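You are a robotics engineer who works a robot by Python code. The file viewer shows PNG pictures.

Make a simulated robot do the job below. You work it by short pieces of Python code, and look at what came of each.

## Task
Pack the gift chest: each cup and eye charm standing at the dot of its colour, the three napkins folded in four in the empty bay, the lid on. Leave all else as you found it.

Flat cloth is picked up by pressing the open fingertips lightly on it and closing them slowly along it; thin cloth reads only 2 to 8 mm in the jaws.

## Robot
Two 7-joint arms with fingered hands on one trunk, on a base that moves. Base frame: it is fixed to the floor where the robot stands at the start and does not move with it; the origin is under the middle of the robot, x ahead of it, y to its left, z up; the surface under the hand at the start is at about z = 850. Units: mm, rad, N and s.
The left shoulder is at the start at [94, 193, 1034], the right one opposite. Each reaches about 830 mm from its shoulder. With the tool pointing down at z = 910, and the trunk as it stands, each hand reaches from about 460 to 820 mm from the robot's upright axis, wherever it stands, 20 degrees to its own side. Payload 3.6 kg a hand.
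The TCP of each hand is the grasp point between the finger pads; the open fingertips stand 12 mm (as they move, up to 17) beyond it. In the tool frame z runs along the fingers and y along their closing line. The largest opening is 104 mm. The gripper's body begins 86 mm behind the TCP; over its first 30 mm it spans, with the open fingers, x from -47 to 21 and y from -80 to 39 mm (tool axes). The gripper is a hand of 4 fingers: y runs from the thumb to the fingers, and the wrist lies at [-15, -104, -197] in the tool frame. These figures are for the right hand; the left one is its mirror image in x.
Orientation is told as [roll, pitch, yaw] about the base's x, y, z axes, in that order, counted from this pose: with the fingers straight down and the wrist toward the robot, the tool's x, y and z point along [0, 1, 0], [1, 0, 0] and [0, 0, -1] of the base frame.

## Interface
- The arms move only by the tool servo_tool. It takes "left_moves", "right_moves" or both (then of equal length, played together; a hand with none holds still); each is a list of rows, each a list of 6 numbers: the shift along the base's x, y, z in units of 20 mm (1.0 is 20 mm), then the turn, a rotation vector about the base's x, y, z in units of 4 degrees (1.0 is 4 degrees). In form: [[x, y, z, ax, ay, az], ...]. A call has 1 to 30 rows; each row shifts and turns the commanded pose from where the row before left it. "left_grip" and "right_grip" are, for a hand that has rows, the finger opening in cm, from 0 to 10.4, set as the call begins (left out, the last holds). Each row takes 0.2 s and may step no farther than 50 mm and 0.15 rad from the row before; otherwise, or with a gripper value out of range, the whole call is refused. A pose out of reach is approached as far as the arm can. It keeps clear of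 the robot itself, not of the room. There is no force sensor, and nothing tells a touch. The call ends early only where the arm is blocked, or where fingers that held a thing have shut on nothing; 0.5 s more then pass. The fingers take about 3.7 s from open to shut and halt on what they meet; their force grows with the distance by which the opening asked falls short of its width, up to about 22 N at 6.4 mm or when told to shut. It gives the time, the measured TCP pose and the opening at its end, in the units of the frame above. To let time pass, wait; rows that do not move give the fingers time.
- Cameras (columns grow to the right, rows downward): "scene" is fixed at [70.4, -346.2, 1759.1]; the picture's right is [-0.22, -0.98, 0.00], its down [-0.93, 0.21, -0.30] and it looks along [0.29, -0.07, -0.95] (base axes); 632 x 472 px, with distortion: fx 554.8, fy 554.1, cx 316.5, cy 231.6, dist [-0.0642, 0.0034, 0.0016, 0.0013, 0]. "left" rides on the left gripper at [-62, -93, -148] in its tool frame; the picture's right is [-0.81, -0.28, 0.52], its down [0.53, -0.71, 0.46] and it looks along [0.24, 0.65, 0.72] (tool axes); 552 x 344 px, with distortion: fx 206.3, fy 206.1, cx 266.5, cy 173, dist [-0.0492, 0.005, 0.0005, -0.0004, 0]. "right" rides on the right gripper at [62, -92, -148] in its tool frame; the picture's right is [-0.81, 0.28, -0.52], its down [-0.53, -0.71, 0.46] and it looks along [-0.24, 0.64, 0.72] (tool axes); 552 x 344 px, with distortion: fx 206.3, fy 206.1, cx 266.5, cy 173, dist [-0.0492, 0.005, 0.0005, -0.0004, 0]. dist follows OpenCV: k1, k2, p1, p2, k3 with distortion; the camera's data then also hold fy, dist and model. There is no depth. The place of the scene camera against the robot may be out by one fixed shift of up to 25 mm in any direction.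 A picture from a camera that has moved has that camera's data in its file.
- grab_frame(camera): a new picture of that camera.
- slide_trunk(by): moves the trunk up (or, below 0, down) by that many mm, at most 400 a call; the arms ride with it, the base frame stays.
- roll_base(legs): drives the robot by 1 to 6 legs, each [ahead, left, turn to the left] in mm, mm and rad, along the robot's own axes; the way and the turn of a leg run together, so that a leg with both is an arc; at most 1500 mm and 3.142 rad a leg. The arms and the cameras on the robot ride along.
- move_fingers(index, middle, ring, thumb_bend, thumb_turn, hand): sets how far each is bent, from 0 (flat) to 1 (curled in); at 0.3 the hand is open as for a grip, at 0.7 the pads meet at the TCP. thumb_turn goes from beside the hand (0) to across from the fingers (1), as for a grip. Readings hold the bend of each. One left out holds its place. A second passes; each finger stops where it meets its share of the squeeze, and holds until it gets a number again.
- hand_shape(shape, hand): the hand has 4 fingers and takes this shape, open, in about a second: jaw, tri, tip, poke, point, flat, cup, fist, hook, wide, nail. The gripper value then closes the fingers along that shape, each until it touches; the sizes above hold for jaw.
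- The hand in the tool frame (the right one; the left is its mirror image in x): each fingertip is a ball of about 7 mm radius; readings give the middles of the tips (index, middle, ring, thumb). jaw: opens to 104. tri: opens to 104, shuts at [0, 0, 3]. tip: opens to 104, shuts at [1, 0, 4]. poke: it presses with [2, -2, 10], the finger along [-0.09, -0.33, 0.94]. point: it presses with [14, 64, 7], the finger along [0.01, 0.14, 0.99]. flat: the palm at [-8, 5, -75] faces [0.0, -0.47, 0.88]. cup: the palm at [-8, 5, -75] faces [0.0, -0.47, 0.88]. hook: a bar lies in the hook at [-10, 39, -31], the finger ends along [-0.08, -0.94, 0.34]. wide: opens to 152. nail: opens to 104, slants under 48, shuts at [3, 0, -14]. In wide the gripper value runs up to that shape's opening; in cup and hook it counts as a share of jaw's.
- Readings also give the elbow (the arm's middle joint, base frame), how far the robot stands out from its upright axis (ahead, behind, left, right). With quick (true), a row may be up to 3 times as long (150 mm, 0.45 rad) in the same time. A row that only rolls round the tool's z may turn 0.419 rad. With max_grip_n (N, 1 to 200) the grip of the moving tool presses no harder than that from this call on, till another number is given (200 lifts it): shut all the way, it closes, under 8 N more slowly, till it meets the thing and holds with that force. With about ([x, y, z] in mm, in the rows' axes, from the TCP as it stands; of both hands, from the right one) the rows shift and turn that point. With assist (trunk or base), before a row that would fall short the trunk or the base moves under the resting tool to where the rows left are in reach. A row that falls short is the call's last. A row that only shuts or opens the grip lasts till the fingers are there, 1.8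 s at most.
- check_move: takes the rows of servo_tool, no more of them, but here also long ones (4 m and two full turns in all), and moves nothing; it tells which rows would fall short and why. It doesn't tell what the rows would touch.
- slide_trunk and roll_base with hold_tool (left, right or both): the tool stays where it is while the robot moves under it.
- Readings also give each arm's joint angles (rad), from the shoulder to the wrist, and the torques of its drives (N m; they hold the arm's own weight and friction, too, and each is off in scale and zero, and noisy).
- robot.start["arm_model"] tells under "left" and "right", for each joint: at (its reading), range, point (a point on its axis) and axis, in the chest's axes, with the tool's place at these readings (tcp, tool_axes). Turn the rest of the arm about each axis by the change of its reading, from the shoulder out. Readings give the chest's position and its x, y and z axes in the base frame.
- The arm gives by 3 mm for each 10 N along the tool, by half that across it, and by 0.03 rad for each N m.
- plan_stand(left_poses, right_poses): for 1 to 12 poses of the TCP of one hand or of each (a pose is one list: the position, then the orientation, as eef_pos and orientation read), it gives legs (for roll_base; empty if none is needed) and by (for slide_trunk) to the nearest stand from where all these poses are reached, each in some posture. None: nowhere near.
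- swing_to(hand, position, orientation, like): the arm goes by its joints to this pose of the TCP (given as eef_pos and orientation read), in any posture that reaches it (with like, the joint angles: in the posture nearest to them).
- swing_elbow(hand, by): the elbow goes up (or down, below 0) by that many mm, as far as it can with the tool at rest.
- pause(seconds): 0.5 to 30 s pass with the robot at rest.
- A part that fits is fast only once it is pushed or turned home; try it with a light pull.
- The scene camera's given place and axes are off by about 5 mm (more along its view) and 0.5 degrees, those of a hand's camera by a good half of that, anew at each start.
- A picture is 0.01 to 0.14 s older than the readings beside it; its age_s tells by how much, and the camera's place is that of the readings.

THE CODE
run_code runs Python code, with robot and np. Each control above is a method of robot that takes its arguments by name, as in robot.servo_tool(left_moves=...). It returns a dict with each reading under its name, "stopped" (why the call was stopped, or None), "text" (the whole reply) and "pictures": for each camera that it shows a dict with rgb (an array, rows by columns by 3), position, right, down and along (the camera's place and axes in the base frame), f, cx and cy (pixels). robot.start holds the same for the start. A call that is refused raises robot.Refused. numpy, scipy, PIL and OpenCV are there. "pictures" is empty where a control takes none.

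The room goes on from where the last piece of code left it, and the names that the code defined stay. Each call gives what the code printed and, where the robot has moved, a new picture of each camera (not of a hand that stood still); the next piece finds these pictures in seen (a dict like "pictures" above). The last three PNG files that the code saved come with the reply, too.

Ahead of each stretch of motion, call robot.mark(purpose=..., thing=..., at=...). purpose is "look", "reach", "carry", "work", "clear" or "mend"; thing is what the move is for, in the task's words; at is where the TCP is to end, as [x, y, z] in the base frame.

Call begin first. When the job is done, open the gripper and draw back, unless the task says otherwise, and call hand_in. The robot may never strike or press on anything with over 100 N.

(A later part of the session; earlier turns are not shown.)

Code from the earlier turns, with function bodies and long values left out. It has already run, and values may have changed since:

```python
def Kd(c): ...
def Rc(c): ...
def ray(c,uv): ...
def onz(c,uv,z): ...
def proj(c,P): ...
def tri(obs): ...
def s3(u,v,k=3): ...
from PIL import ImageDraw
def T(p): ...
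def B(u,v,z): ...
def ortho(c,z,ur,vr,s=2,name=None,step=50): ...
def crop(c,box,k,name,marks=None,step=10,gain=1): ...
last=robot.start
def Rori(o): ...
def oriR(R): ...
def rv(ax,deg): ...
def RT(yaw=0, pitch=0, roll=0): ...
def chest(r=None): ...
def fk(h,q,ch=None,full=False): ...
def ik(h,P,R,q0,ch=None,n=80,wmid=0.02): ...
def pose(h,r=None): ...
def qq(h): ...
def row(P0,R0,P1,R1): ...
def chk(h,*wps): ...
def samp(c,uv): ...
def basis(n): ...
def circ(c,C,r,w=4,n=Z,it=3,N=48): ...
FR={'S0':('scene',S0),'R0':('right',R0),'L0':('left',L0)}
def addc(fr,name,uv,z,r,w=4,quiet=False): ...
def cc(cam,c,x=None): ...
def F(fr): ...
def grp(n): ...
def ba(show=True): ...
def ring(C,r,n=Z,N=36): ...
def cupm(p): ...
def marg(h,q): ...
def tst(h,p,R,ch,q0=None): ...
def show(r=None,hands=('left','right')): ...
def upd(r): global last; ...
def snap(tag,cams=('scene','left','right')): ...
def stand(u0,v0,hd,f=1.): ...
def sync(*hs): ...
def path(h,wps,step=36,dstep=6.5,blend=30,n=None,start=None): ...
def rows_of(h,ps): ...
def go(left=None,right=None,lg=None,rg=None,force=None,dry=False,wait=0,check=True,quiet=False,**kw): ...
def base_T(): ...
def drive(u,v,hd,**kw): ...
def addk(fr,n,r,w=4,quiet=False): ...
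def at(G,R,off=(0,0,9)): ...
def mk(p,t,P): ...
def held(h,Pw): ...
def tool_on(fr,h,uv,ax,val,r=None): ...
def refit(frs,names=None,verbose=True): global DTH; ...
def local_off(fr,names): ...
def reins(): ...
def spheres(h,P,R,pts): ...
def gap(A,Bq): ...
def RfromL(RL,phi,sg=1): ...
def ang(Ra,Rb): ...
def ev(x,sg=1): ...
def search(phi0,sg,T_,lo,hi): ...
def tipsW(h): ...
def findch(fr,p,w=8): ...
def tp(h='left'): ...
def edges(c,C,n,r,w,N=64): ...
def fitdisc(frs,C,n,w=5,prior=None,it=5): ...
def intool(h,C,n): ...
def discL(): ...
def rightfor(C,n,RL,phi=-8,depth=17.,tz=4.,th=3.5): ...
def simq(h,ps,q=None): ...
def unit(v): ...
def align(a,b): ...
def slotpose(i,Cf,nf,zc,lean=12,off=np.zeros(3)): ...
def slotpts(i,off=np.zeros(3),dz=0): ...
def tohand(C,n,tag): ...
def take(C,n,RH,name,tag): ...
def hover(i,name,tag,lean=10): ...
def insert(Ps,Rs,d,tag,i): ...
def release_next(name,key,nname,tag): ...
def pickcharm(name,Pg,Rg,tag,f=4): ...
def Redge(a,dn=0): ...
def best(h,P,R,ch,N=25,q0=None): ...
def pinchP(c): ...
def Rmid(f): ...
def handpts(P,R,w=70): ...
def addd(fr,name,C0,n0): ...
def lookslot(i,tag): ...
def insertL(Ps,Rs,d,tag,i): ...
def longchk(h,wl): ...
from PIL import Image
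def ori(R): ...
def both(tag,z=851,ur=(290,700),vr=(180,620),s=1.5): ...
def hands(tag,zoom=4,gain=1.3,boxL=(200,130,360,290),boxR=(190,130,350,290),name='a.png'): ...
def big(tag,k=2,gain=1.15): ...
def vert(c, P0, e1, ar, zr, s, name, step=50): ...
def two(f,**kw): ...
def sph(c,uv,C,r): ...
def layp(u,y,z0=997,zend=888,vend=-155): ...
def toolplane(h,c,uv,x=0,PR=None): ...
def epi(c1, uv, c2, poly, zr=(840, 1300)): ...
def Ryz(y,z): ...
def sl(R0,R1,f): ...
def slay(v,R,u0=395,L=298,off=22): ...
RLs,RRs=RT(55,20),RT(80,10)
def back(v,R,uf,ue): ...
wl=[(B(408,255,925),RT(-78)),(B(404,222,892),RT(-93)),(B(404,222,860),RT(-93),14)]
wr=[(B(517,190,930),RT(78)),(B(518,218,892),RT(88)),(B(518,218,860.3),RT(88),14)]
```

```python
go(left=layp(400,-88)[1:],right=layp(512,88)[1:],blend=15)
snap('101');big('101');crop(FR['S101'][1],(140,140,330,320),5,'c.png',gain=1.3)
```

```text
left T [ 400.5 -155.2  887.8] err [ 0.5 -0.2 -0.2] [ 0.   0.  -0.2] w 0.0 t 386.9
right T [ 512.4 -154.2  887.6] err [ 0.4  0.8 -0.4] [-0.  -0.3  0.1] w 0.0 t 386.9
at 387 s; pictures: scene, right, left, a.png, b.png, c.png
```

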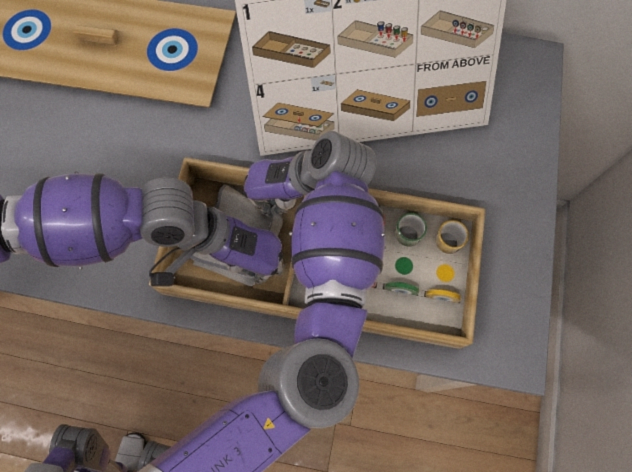

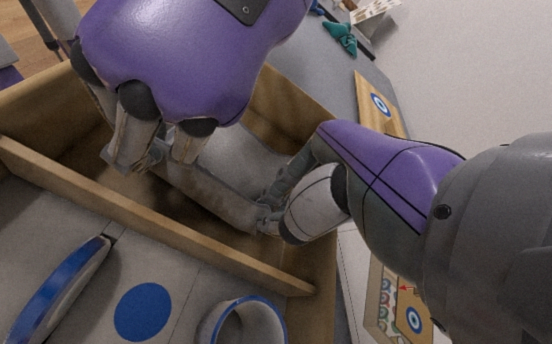

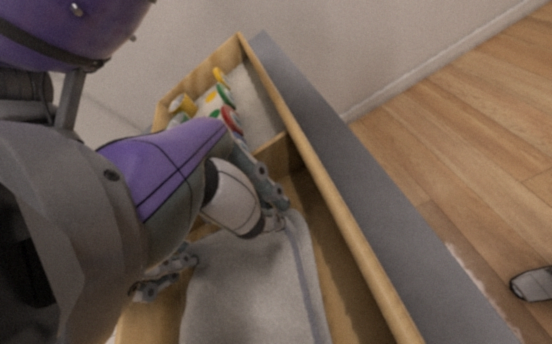

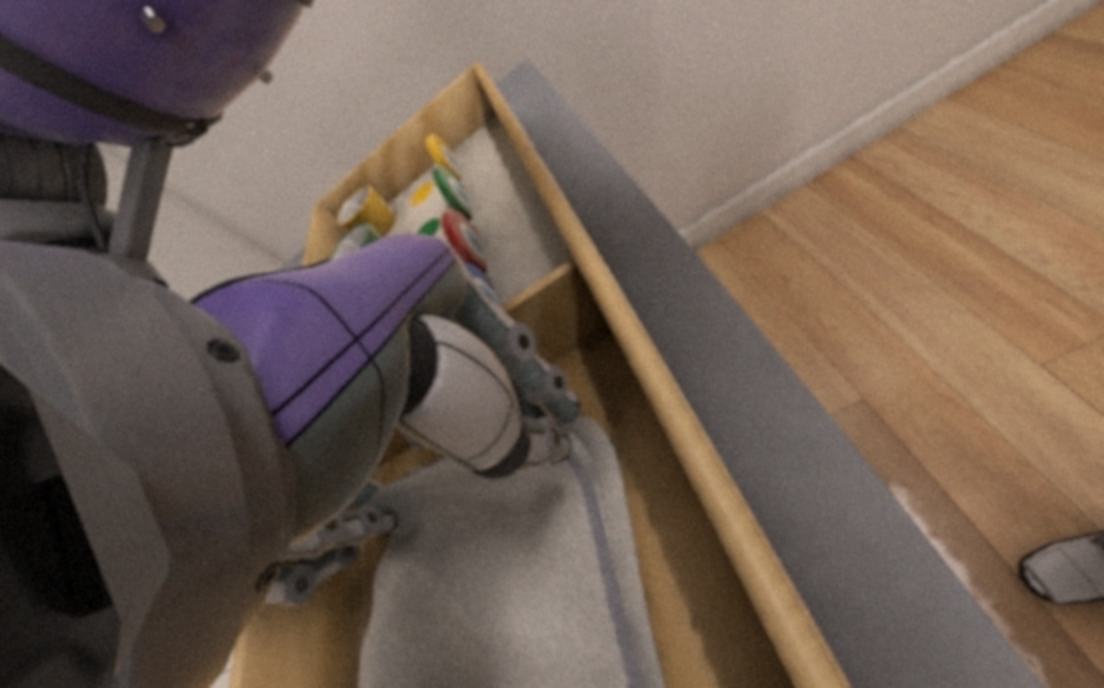

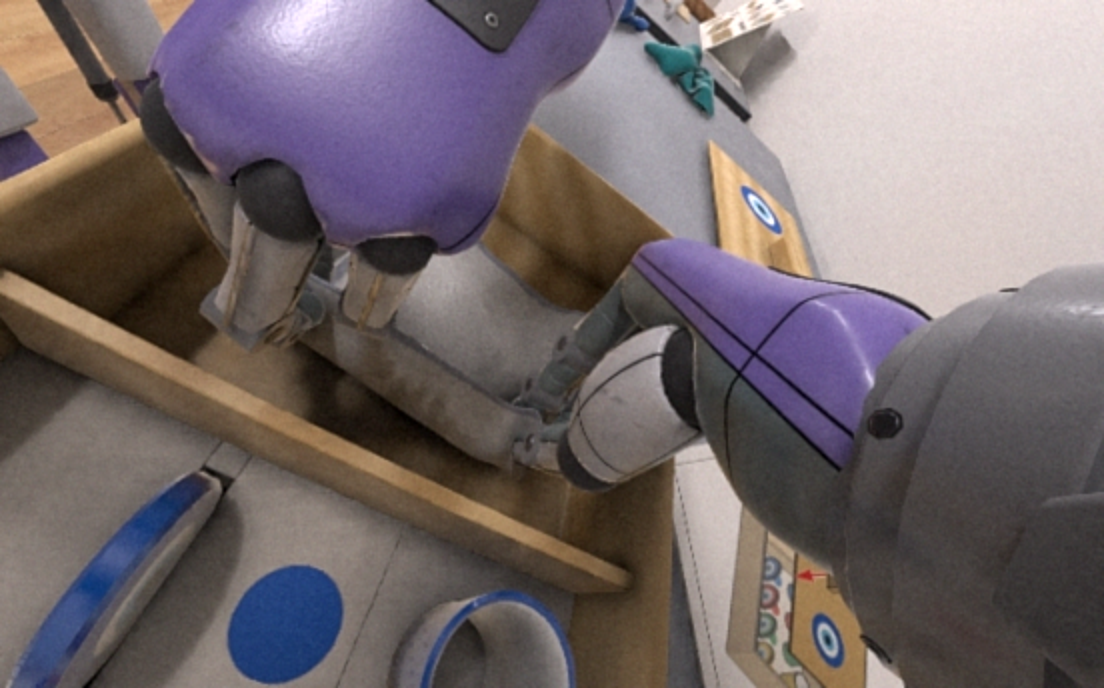

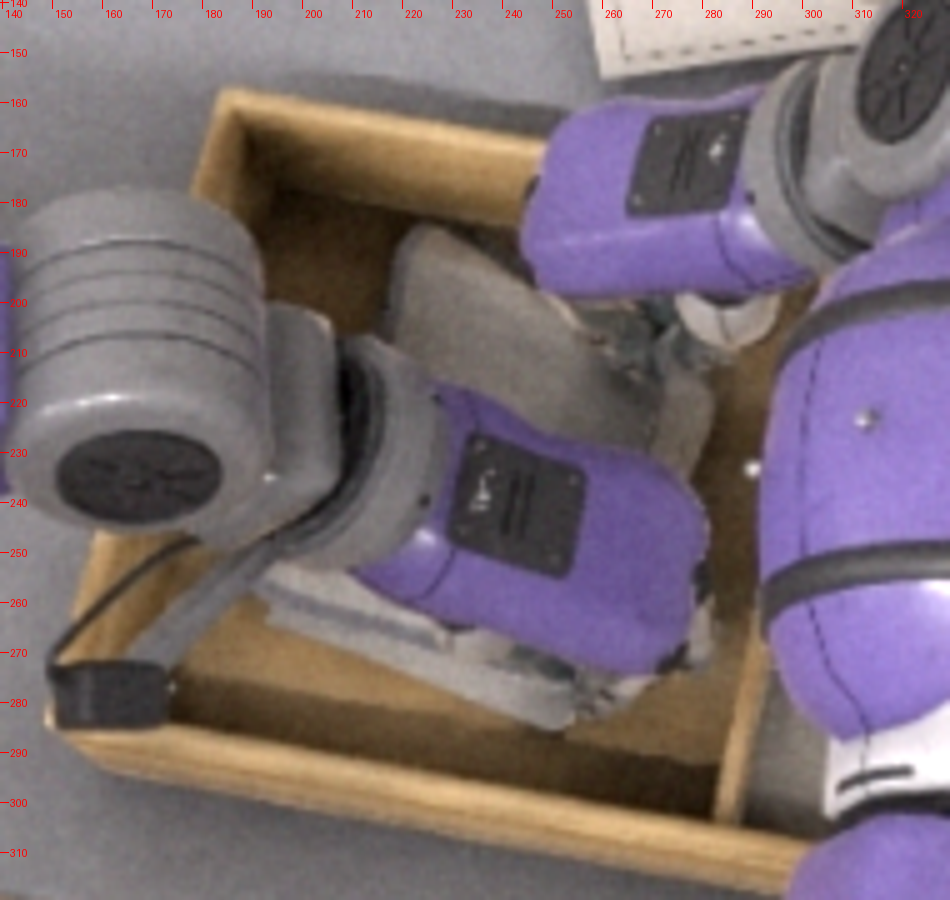

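```python
mk('clear','white napkin',B(420,120,1020))
go(left=[(B(400,-156,890),RT(-88))],right=[(B(512,-156,890),RT(88))],lg=22,rg=22,n=2,wait=3)
go(left=[(B(400,-154,950),RT(-88),20),(B(400,-60,1000),RT(-55)),(B(420,120,1020),RT(-20))],right=[(B(512,-154,950),RT(88),20),(B(480,-200,1010),RT(55)),(B(380,-220,1040),RT(25,10))])
snap('102');both('102',z=866,ur=(330,590),vr=(-230,30),s=3.5)
crop(FR['S102'][1],(140,140,330,320),5,'c.png',gain=1.3)
```

```text
left T [ 400.7 -156.3  889.7] err [ 0.7 -0.3 -0.3] [-0.1 -0.1 -0.1] w 22.3 t 388.0
right T [ 512.5 -155.5  889.7] err [ 0.5  0.5 -0.3] [-0.1 -0.3  0.1] w 20.7 t 388.0
left T [ 420.1  119.7 1019.5] err [ 0.1 -0.3 -0.5] [-0.   0.2 -0.1] w 22.1 t 391.5
right T [ 380.4 -219.5 1039.8] err [ 0.4  0.5 -0.2] [-0.2  0.   0.1] w 20.7 t 391.5
at 391 s; pictures: scene, right, left, a.png, b.png, c.png
```

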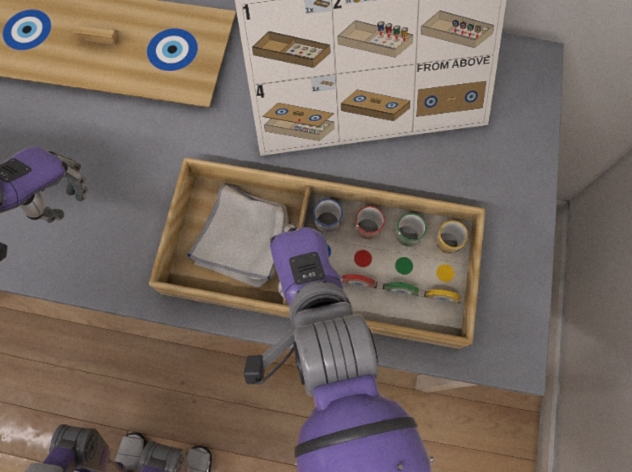

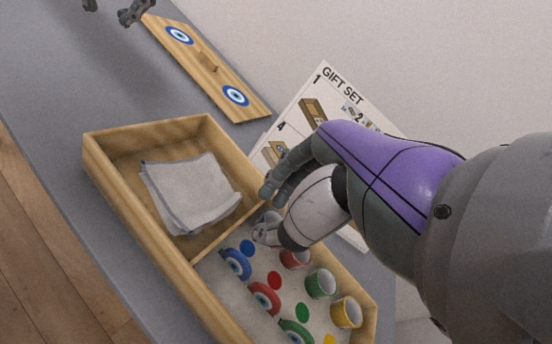

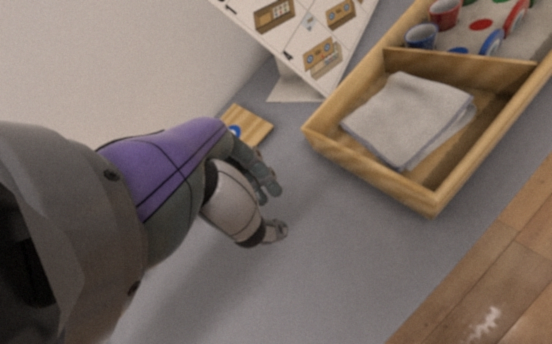

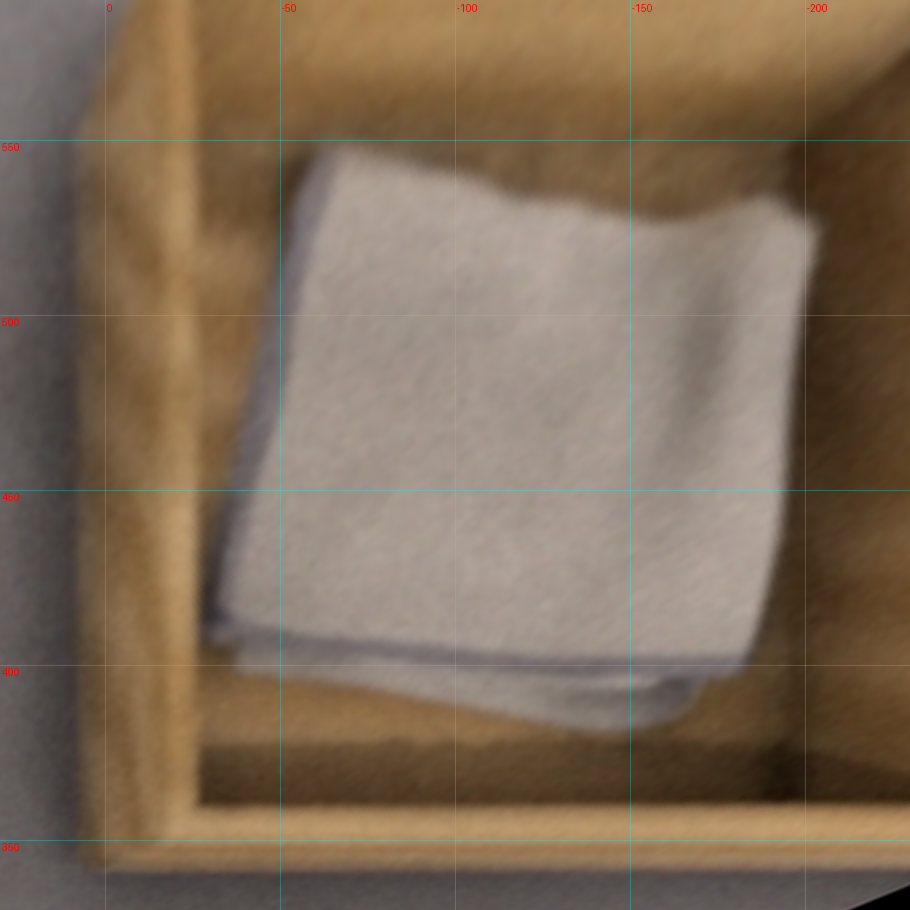

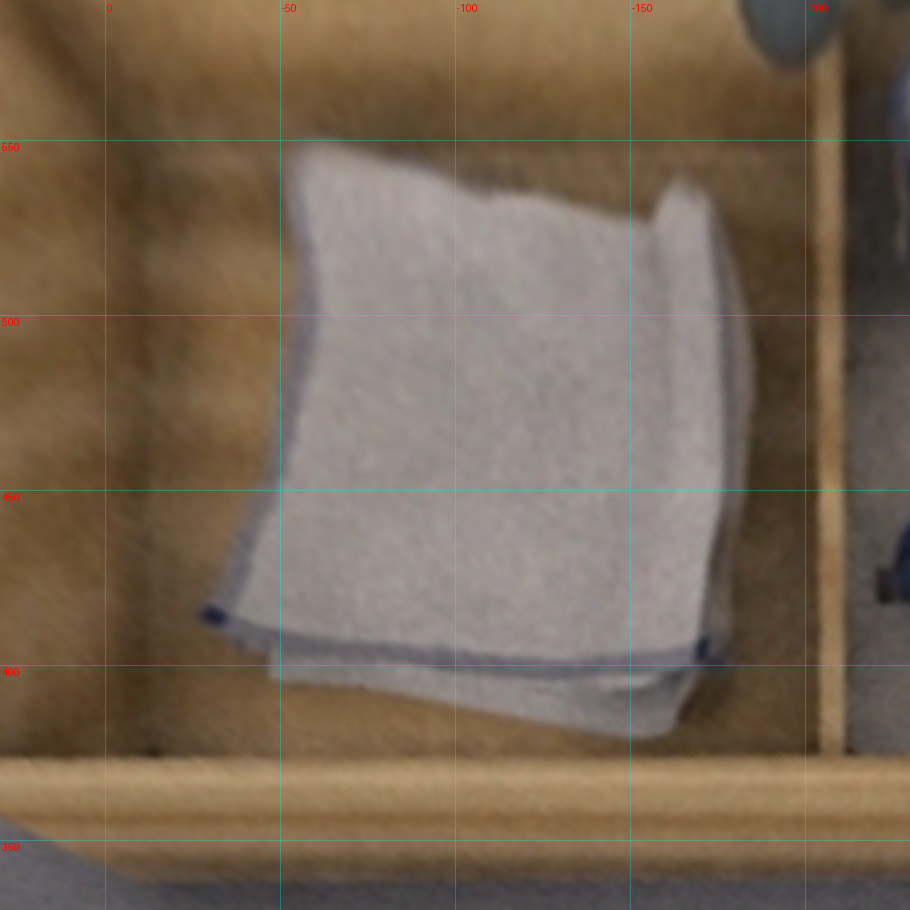

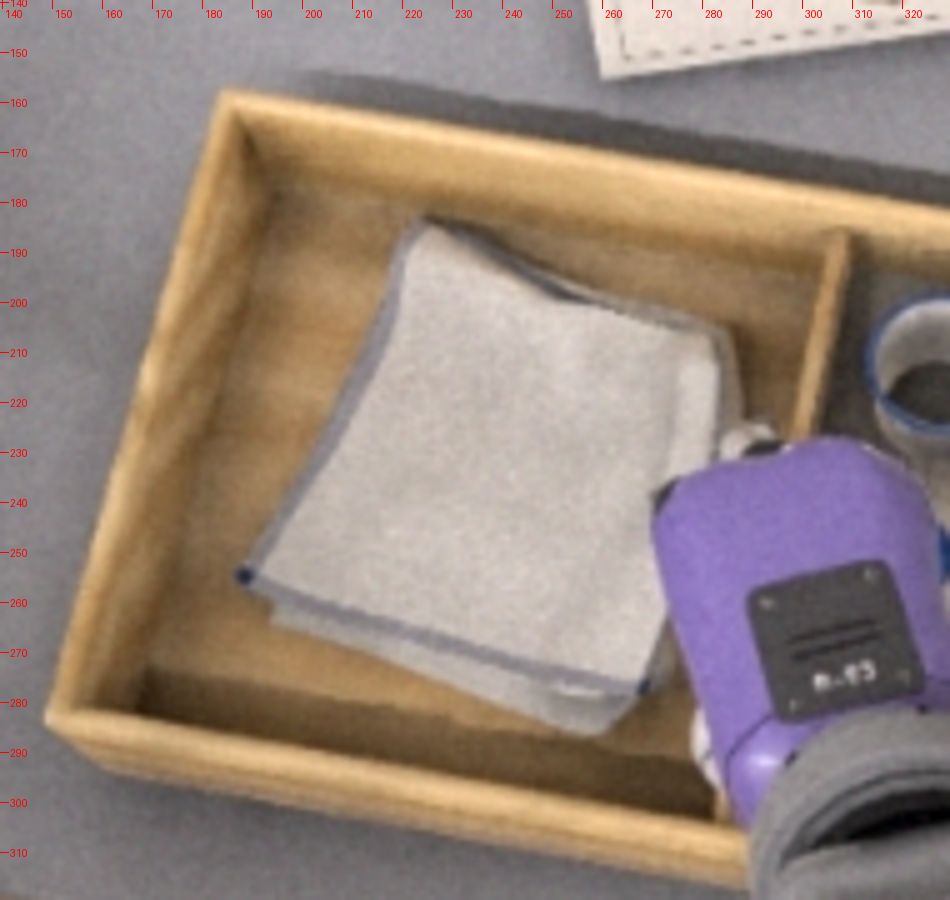

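```python
def around(k,P,r,size=560,gain=1.5):
    c=F(k);q=proj(c,P);d=np.linalg.norm(P-np.array(c['position']));w=int(r/d*206*1.25)
    x0,y0=int(q[0])-w,int(q[1])-w
    I=Image.fromarray(np.clip(c['rgb']*gain,0,255).astype('u1')).crop((x0,y0,x0+2*w,y0+2*w)).resize((size,size),Image.BICUBIC);D=ImageDraw.Draw(I);s=size/(2*w)
    for x in range((x0//10+1)*10,x0+2*w,10): D.line([((x-x0+.5)*s,0),((x-x0+.5)*s,6)],fill=(255,0,0));D.text(((x-x0+.5)*s+2,6),str(x),fill=(255,0,0))
    for y in range((y0//10+1)*10,y0+2*w,10): D.line([(0,(y-y0+.5)*s),(6,(y-y0+.5)*s)],fill=(255,0,0));D.text((8,(y-y0+.5)*s-5),str(y),fill=(255,0,0))
    D.text((size-40,size-14),k,fill=(255,255,0));return I
def sheet(ks,P,r,name,size=560,gain=1.5,cols=2):
    ims=[around(k,P,r,size,gain) for k in ks];I=Image.new('RGB',(size*cols,size*((len(ims)+cols-1)//cols)))
    for i,m in enumerate(ims): I.paste(m,(size*(i%cols),size*(i//cols)))
    I.save(name)
Pb=B(450,745,870);Pt=B(650,740,870)
def vis(P):
    o=[]
    for k in FR:
        if k[0] in 'LR' and k[1:].isdigit() and int(k[1:])>=50:
            c=F(k)
            if (P-np.array(c['position']))@np.array(c['along'])<50: continue
            q=proj(c,P)
            if 20<q[0]<532 and 15<q[1]<330 and not((k[0]=='L' and q[0]<200 and q[1]>120 and q[0]<140) or (k[0]=='R' and q[0]>300 and q[1]>120)): o.append((round(np.linalg.norm(P-np.array(c['position']))),k,q.round().tolist()))
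    return sorted(o)
print(vis(Pb));print(vis(Pt))
sheet(['L54','L64','R91','R88'],Pb,125,'a.png')
sheet(['L67','L87','R91','L92'],Pt,125,'b.png')
```

```text
[(381, 'L64', [182.0, 261.0]), (383, 'L62', [147.0, 269.0]), (386, 'L63', [155.0, 265.0]), (460, 'L53', [252.0, 283.0]), (460, 'L54', [252.0, 283.0]), (487, 'R70', [274.0, 23.0]), (487, 'R71', [273.0, 23.0]), (501, 'R72', [263.0, 42.0]), (560, 'L95', [189.0, 163.0]), (591, 'R73', [235.0, 106.0]), (600, 'L94', [197.0, 226.0]), (634, 'R98', [298.0, 18.0]), (635, 'R97', [298.0, 17.0]), (643, 'R89', [265.0, 19.0]), (643, 'R90', [265.0, 19.0]), (645, 'R99', [288.0, 32.0]), (665, 'R88', [254.0, 43.0]), (689, 'L93', [270.0, 214.0]), (760, 'R95', [285.0, 49.0]), (780, 'R94', [226.0, 60.0]), (790, 'R100', [277.0, 52.0]), (793, 'R91', [42.0, 68.0]), (823, 'R74', [256.0, 64.0]), (840, 'L88', [244.0, 223.0]), (840, 'L89', [244.0, 223.0]), (840, 'L90', [244.0, 223.0]), (862, 'R93', [244.0, 121.0]), (940, 'R75', [284.0, 23.0])]
[(353, 'L56', [149.0, 260.0]), (359, 'L59', [142.0, 247.0]), (359, 'L60', [142.0, 247.0]), (471, 'L61', [208.0, 230.0]), (489, 'L67', [201.0, 243.0]), (491, 'L64', [183.0, 171.0]), (517, 'R70', [348.0, 86.0]), (517, 'R71', [347.0, 86.0]), (525, 'L62', [202.0, 209.0]), (530, 'R72', [334.0, 99.0]), (531, 'L63', [206.0, 207.0]), (560, 'L53', [248.0, 205.0]), (560, 'L54', [248.0, 205.0]), (605, 'L95', [241.0, 112.0]), (607, 'L94', [246.0, 173.0]), (622, 'R73', [293.0, 145.0]), (661, 'R97', [355.0, 70.0]), (661, 'R98', [354.0, 70.0]), (672, 'R99', [343.0, 81.0]), (694, 'L92', [212.0, 280.0]), (697, 'L91', [222.0, 255.0]), (700, 'R89', [267.0, 94.0]), (700, 'R90', [267.0, 94.0]), (736, 'R88', [258.0, 108.0]), (740, 'L93', [305.0, 170.0]), (765, 'R87', [189.0, 69.0]), (778, 'R86', [76.0, 85.0]), (794, 'L87', [220.0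, 282.0]), (797, 'R94', [275.0, 94.0]), (812, 'R100', [322.0, 89.0]), (813, 'R95', [330.0, 86.0]), (814, 'R92', [103.0, 73.0]), (826, 'L90', [280.0, 187.0]), (827, 'L88', [280.0, 187.0]), (827, 'L89', [280.0, 187.0]), (830, 'R91', [128.0, 79.0]), (840, 'R74', [300.0, 97.0]), (914, 'R93', [283.0, 145.0]), (957, 'R75', [324.0, 58.0]), (1021, 'R101', [347.0, 38.0]), (1023, 'R76', [342.0, 34.0]), (1024, 'R77', [342.0, 34.0])]
at 391 s; pictures: a.png, b.png
```

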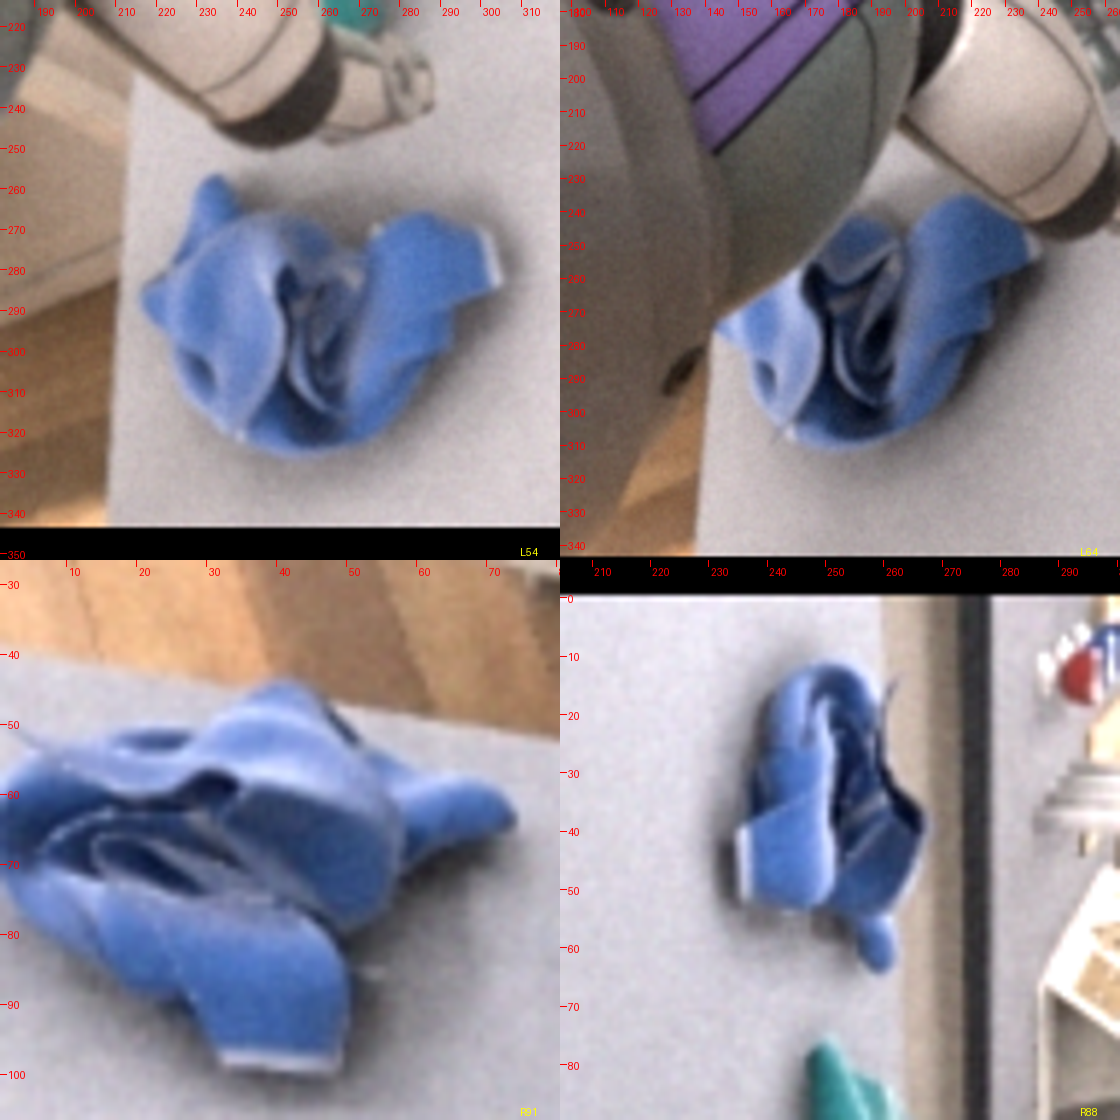

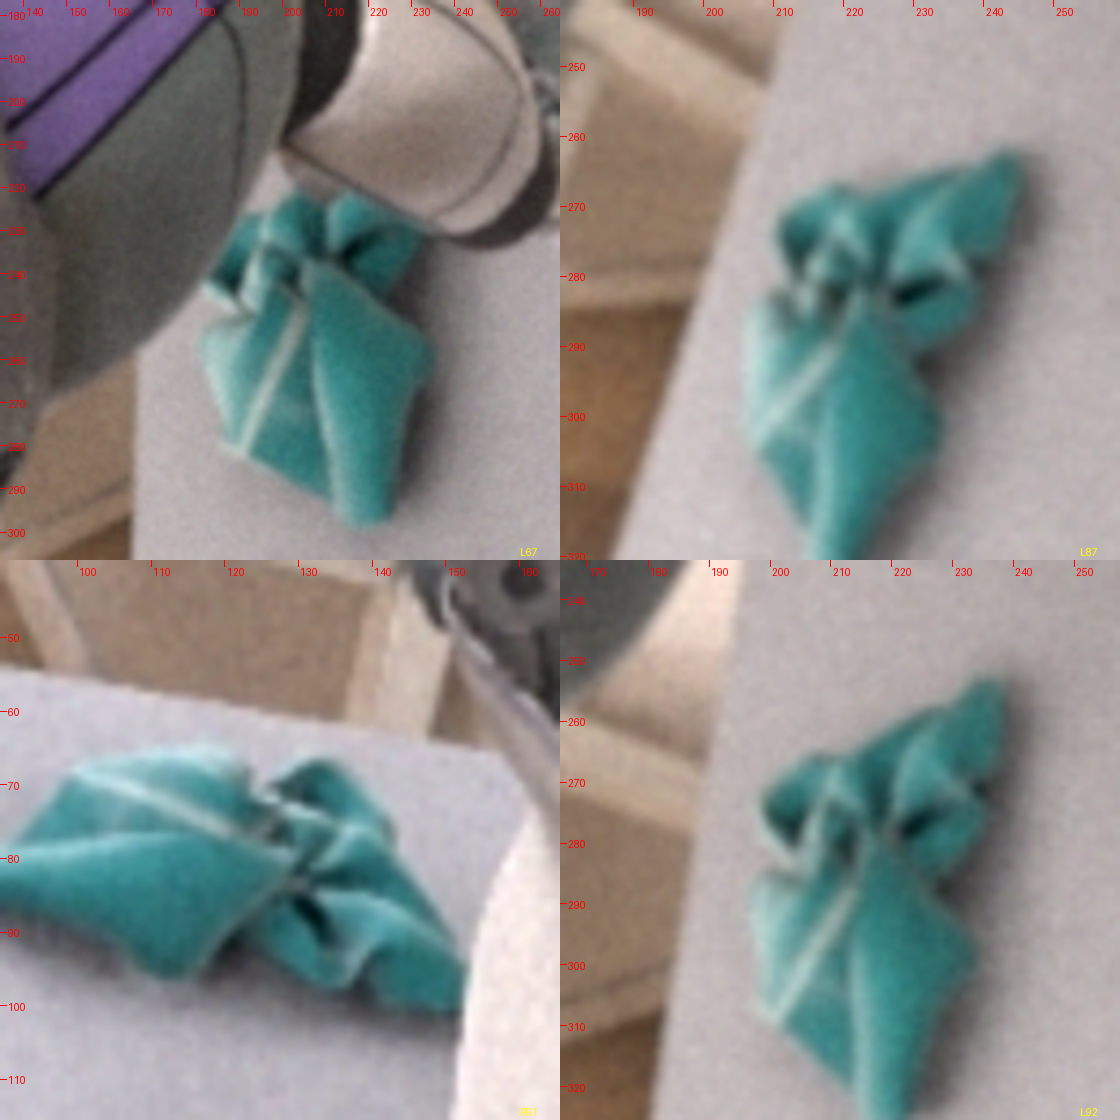

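```python
for nme,obs in (('flap far',[('L54',(300,270)),('R91',(49,99.5)),('R88',(235.5,52))]),('flap near',[('L54',(304,283.5)),('R91',(31.5,98)),('R88',(235,39.5)),('L64',(237,255))]),
                ('flap top',[('L54',(285,266)),('R91',(48,81)),('R88',(250,52))]),('tip',[('L64',(163,309.5)),('R88',(262,14)),('L54',(237,325))])):
    p,e=tri([(F(k),uv) for k,uv in obs]);print(nme,T(p),e)
sheet(['L62','L63','L95','R99'],Pb,125,'a.png')
print(tst('left',B(440,660,865),RT(0),chest(last),qq('left')),tst('left',B(440,660,865),RT(20),chest(last),qq('left')))
```

```text
flap far [445.7 644.1 855.9] [0.2, 0.6, 0.4]
flap near [417.5 641.8 861.1] [1.0, 0.7, 0.3, 1.7]
flap top [448.4 658.5 891.3] [1.5, 2.1, 1.0]
tip [385.7 768.3 888.2] [2.7, 1.0, 2.4]
ok 1.15/j2 q4=1.35 ez1170 ok 1.02/j4 q4=1.49 ez1173
at 391 s; pictures: a.png
```

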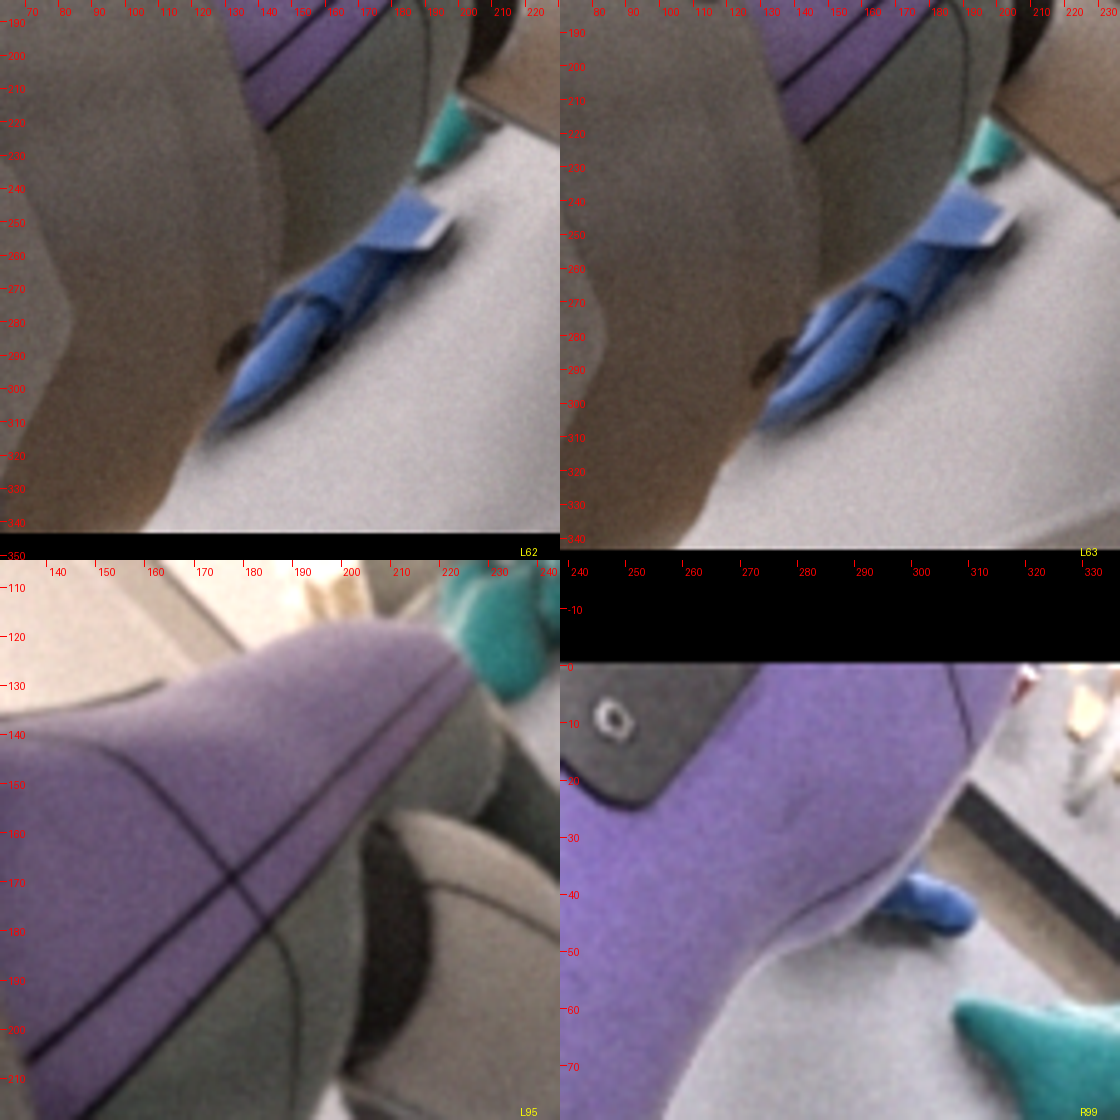

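```python
mk('reach','blue napkin',B(432,648,866))
go(left=[(B(420,450,1010),RT(0)),(B(430,635,965),RT(0)),(B(432,648,925),RT(0),20)],right=[(B(430,60,1080),RT(30,25))],lg=48,rg=36)
show();snap('103')
crop(FR['L103'][1],(150,170,350,344),6,'a.png',gain=1.5)
```

```text
left T [432.4 647.8 924.8] err [ 0.4 -0.2 -0.2] [ 0.   0.3 -0.2] w 45.5 t 395.6
right T [ 430.8   60.9 1080.1] err [0.8 0.9 0.1] [-0.2  0.2  0.2] w 36.1 t 395.6
t 395.6 stopped None
left T [432.4 647.8 924.8] rpyT [-0.1  0.3 -0.2] w 45.5 tri q [1.751, 1.52, -1.592, 1.504, 1.607, -0.663, -0.045] elbT [  52.2  627.3 1198. ]
   bend [0.52, 0.52, 0.95, 0.54, 1.0] tips [[-8.8, 31.0, 5.0], [7.7, 30.7, 3.4], [25.0, -6.9, -54.7], [-0.2, -31.7, 3.1]]
right T [ 430.8   60.9 1080.1] rpyT [ -0.2 -24.8  30.3] w 36.1 tri q [1.485, 0.934, -0.976, 2.403, 0.686, -1.162, 0.881] elbT [ 203.1 -303.3 1124. ]
   bend [0.56, 0.57, 0.95, 0.56, 1.0] tips [[9.0, 24.9, 3.8], [-8.4, 25.6, 4.2], [-25.6, -7.7, -56.2], [-0.2, -26.1, 2.8]]
at 396 s; pictures: scene, right, left, a.png
```

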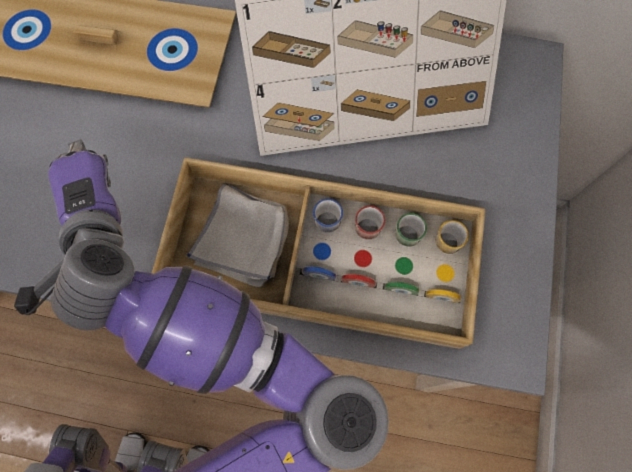

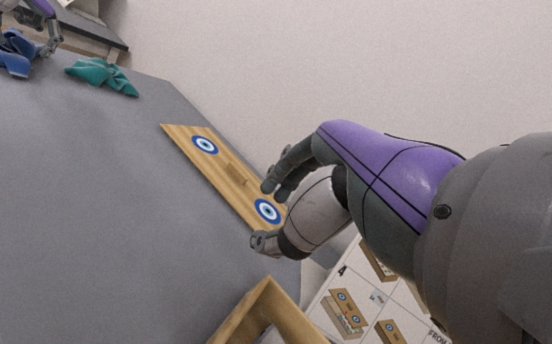

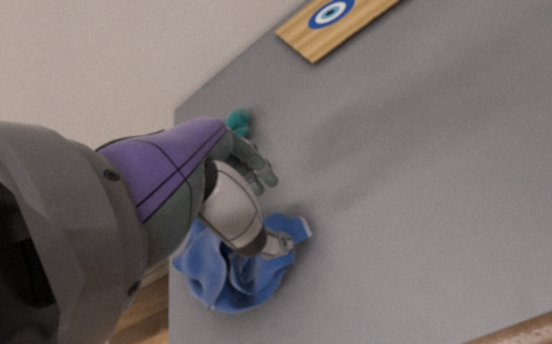

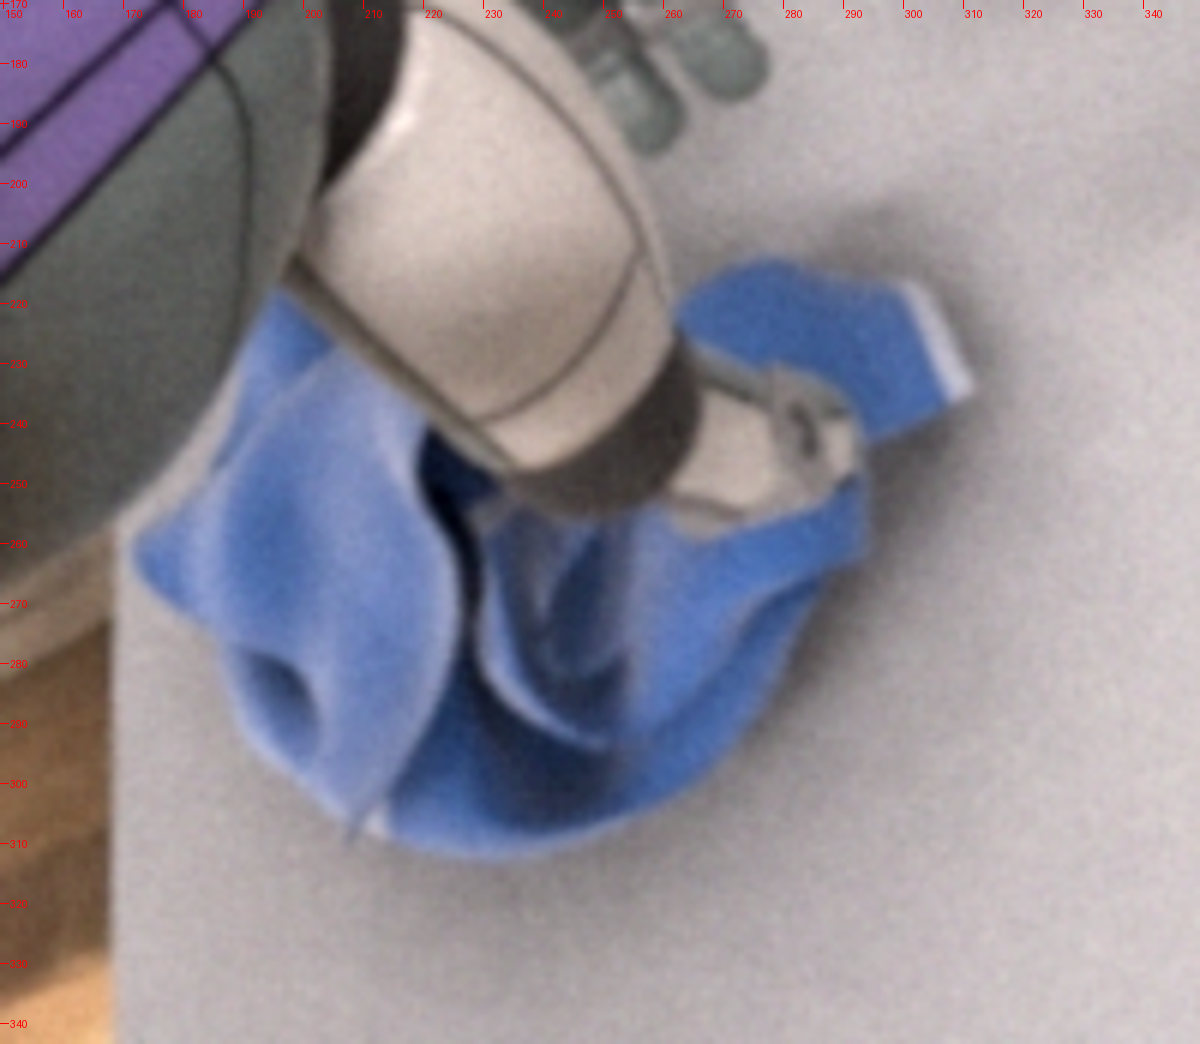

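```python
go(left=[(B(432,649,865),RT(0))],step=16)
snap('104',['left'])
go(left=[],lg=0,force=16,wait=8)
show();snap('105',['left'])
mk('carry','blue napkin',B(560,260,1260))
go(left=[(B(432,648,905),RT(0))],step=16)
snap('106',['left'])
ims=[Image.fromarray(np.clip(FR['L'+k][1]['rgb']*1.5,0,255).astype('u1')).crop((190,150,350,330)).resize((480,540),Image.BICUBIC) for k in ('104','105','106')]
I=Image.new('RGB',(1440,540));[I.paste(m,(480*i,0)) for i,m in enumerate(ims)];I.save('a.png')
```

```text
left T [432.3 649.5 864.5] err [ 0.3  0.5 -0.5] [ 0.   0.3 -0.1] w 45.5 t 396.9
left T [432.4 649.3 865. ] err [0.4 0.3 0. ] [ 0.   0.3 -0.1] w 0.0 t 400.9
t 400.9 stopped None
left T [432.4 649.3 865. ] rpyT [-0.1  0.3 -0.1] w 0.0 tri q [1.627, 1.452, -1.641, 1.417, 1.66, -0.494, -0.094] elbT [  69.   623.7 1184. ]
   bend [0.71, 0.71, 1.0, 0.7, 1.0] tips [[-8.8, -0.3, 3.6], [10.0, 3.9, 3.5], [24.6, -4.3, -65.9], [2.0, -5.9, 3.6]]
right T [ 430.7   60.7 1080. ] rpyT [ -0.1 -24.8  30.3] w 36.1 tri q [1.484, 0.935, -0.976, 2.403, 0.686, -1.161, 0.881] elbT [ 203.1 -303.3 1124. ]
   bend [0.56, 0.57, 0.95, 0.56, 1.0] tips [[9.0, 24.9, 3.8], [-8.4, 25.6, 4.2], [-25.6, -7.7, -56.2], [-0.2, -26.1, 2.8]]
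left T [432.6 648.1 904.9] err [ 0.6  0.1 -0.1] [-0.   0.2 -0.1] w 0.0 t 402.1
at 402 s; pictures: scene, left, a.png
```

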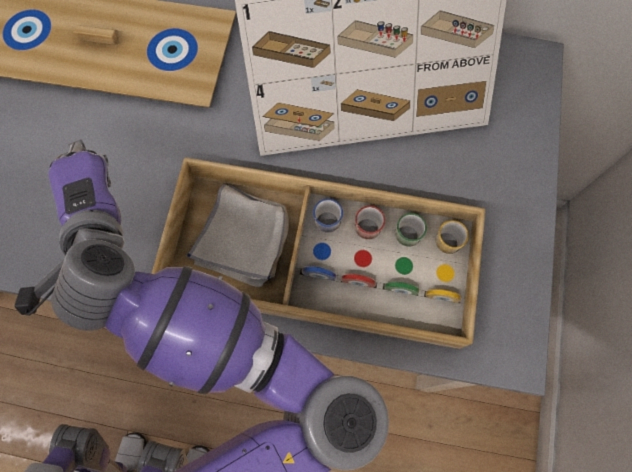

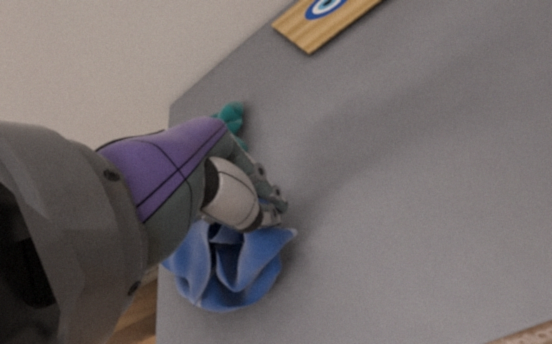

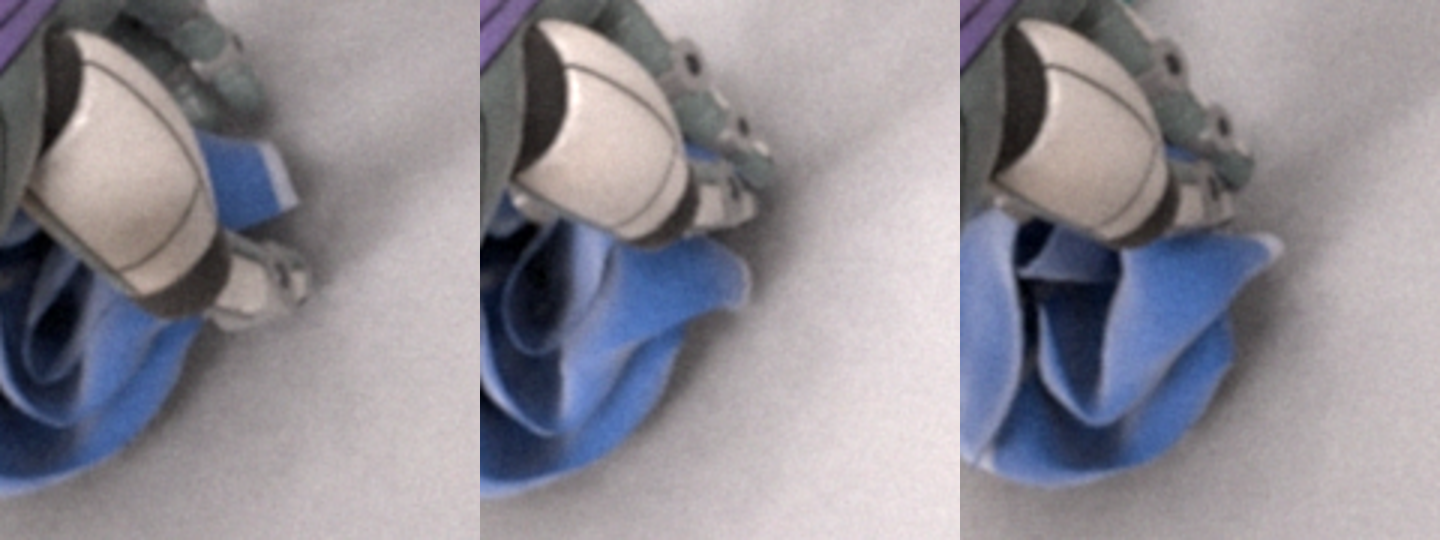

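```python
go(left=[(B(435,610,1080),RT(0,8)),(B(480,470,1240),RT(8,15)),(B(560,260,1270),RT(18,15))],step=34,wait=5)
show();snap('107');big('107');crop(FR['S107'][1],(0,0,200,240),4,'c.png',gain=1.3,step=20)
```

```text
left T [ 560.6  259.4 1269.6] err [ 0.6 -0.6 -0.4] [ 0.3 -0.  -0.2] w 0.0 t 407.2
t 407.2 stopped None
left T [ 560.6  259.4 1269.6] rpyT [  0.3 -15.   17.7] w 0.0 tri q [2.327, 0.522, -1.309, 1.562, 0.963, -1.733, 1.162] elbT [ 277.1  450.  1309. ]
   bend [0.71, 0.71, 1.0, 0.7, 1.0] tips [[-8.8, -0.3, 3.6], [10.0, 3.9, 3.5], [24.6, -4.3, -65.9], [2.0, -5.9, 3.6]]
right T [ 430.7   60.5 1079.5] rpyT [ -0.1 -24.8  30.3] w 36.1 tri q [1.491, 0.939, -0.984, 2.403, 0.686, -1.157, 0.887] elbT [ 202.6 -304.6 1125. ]
   bend [0.56, 0.57, 0.95, 0.56, 1.0] tips [[9.0, 24.9, 3.8], [-8.4, 25.6, 4.2], [-25.6, -7.7, -56.2], [-0.2, -26.1, 2.8]]
at 408 s; pictures: scene, left, a.png, b.png, c.png
```

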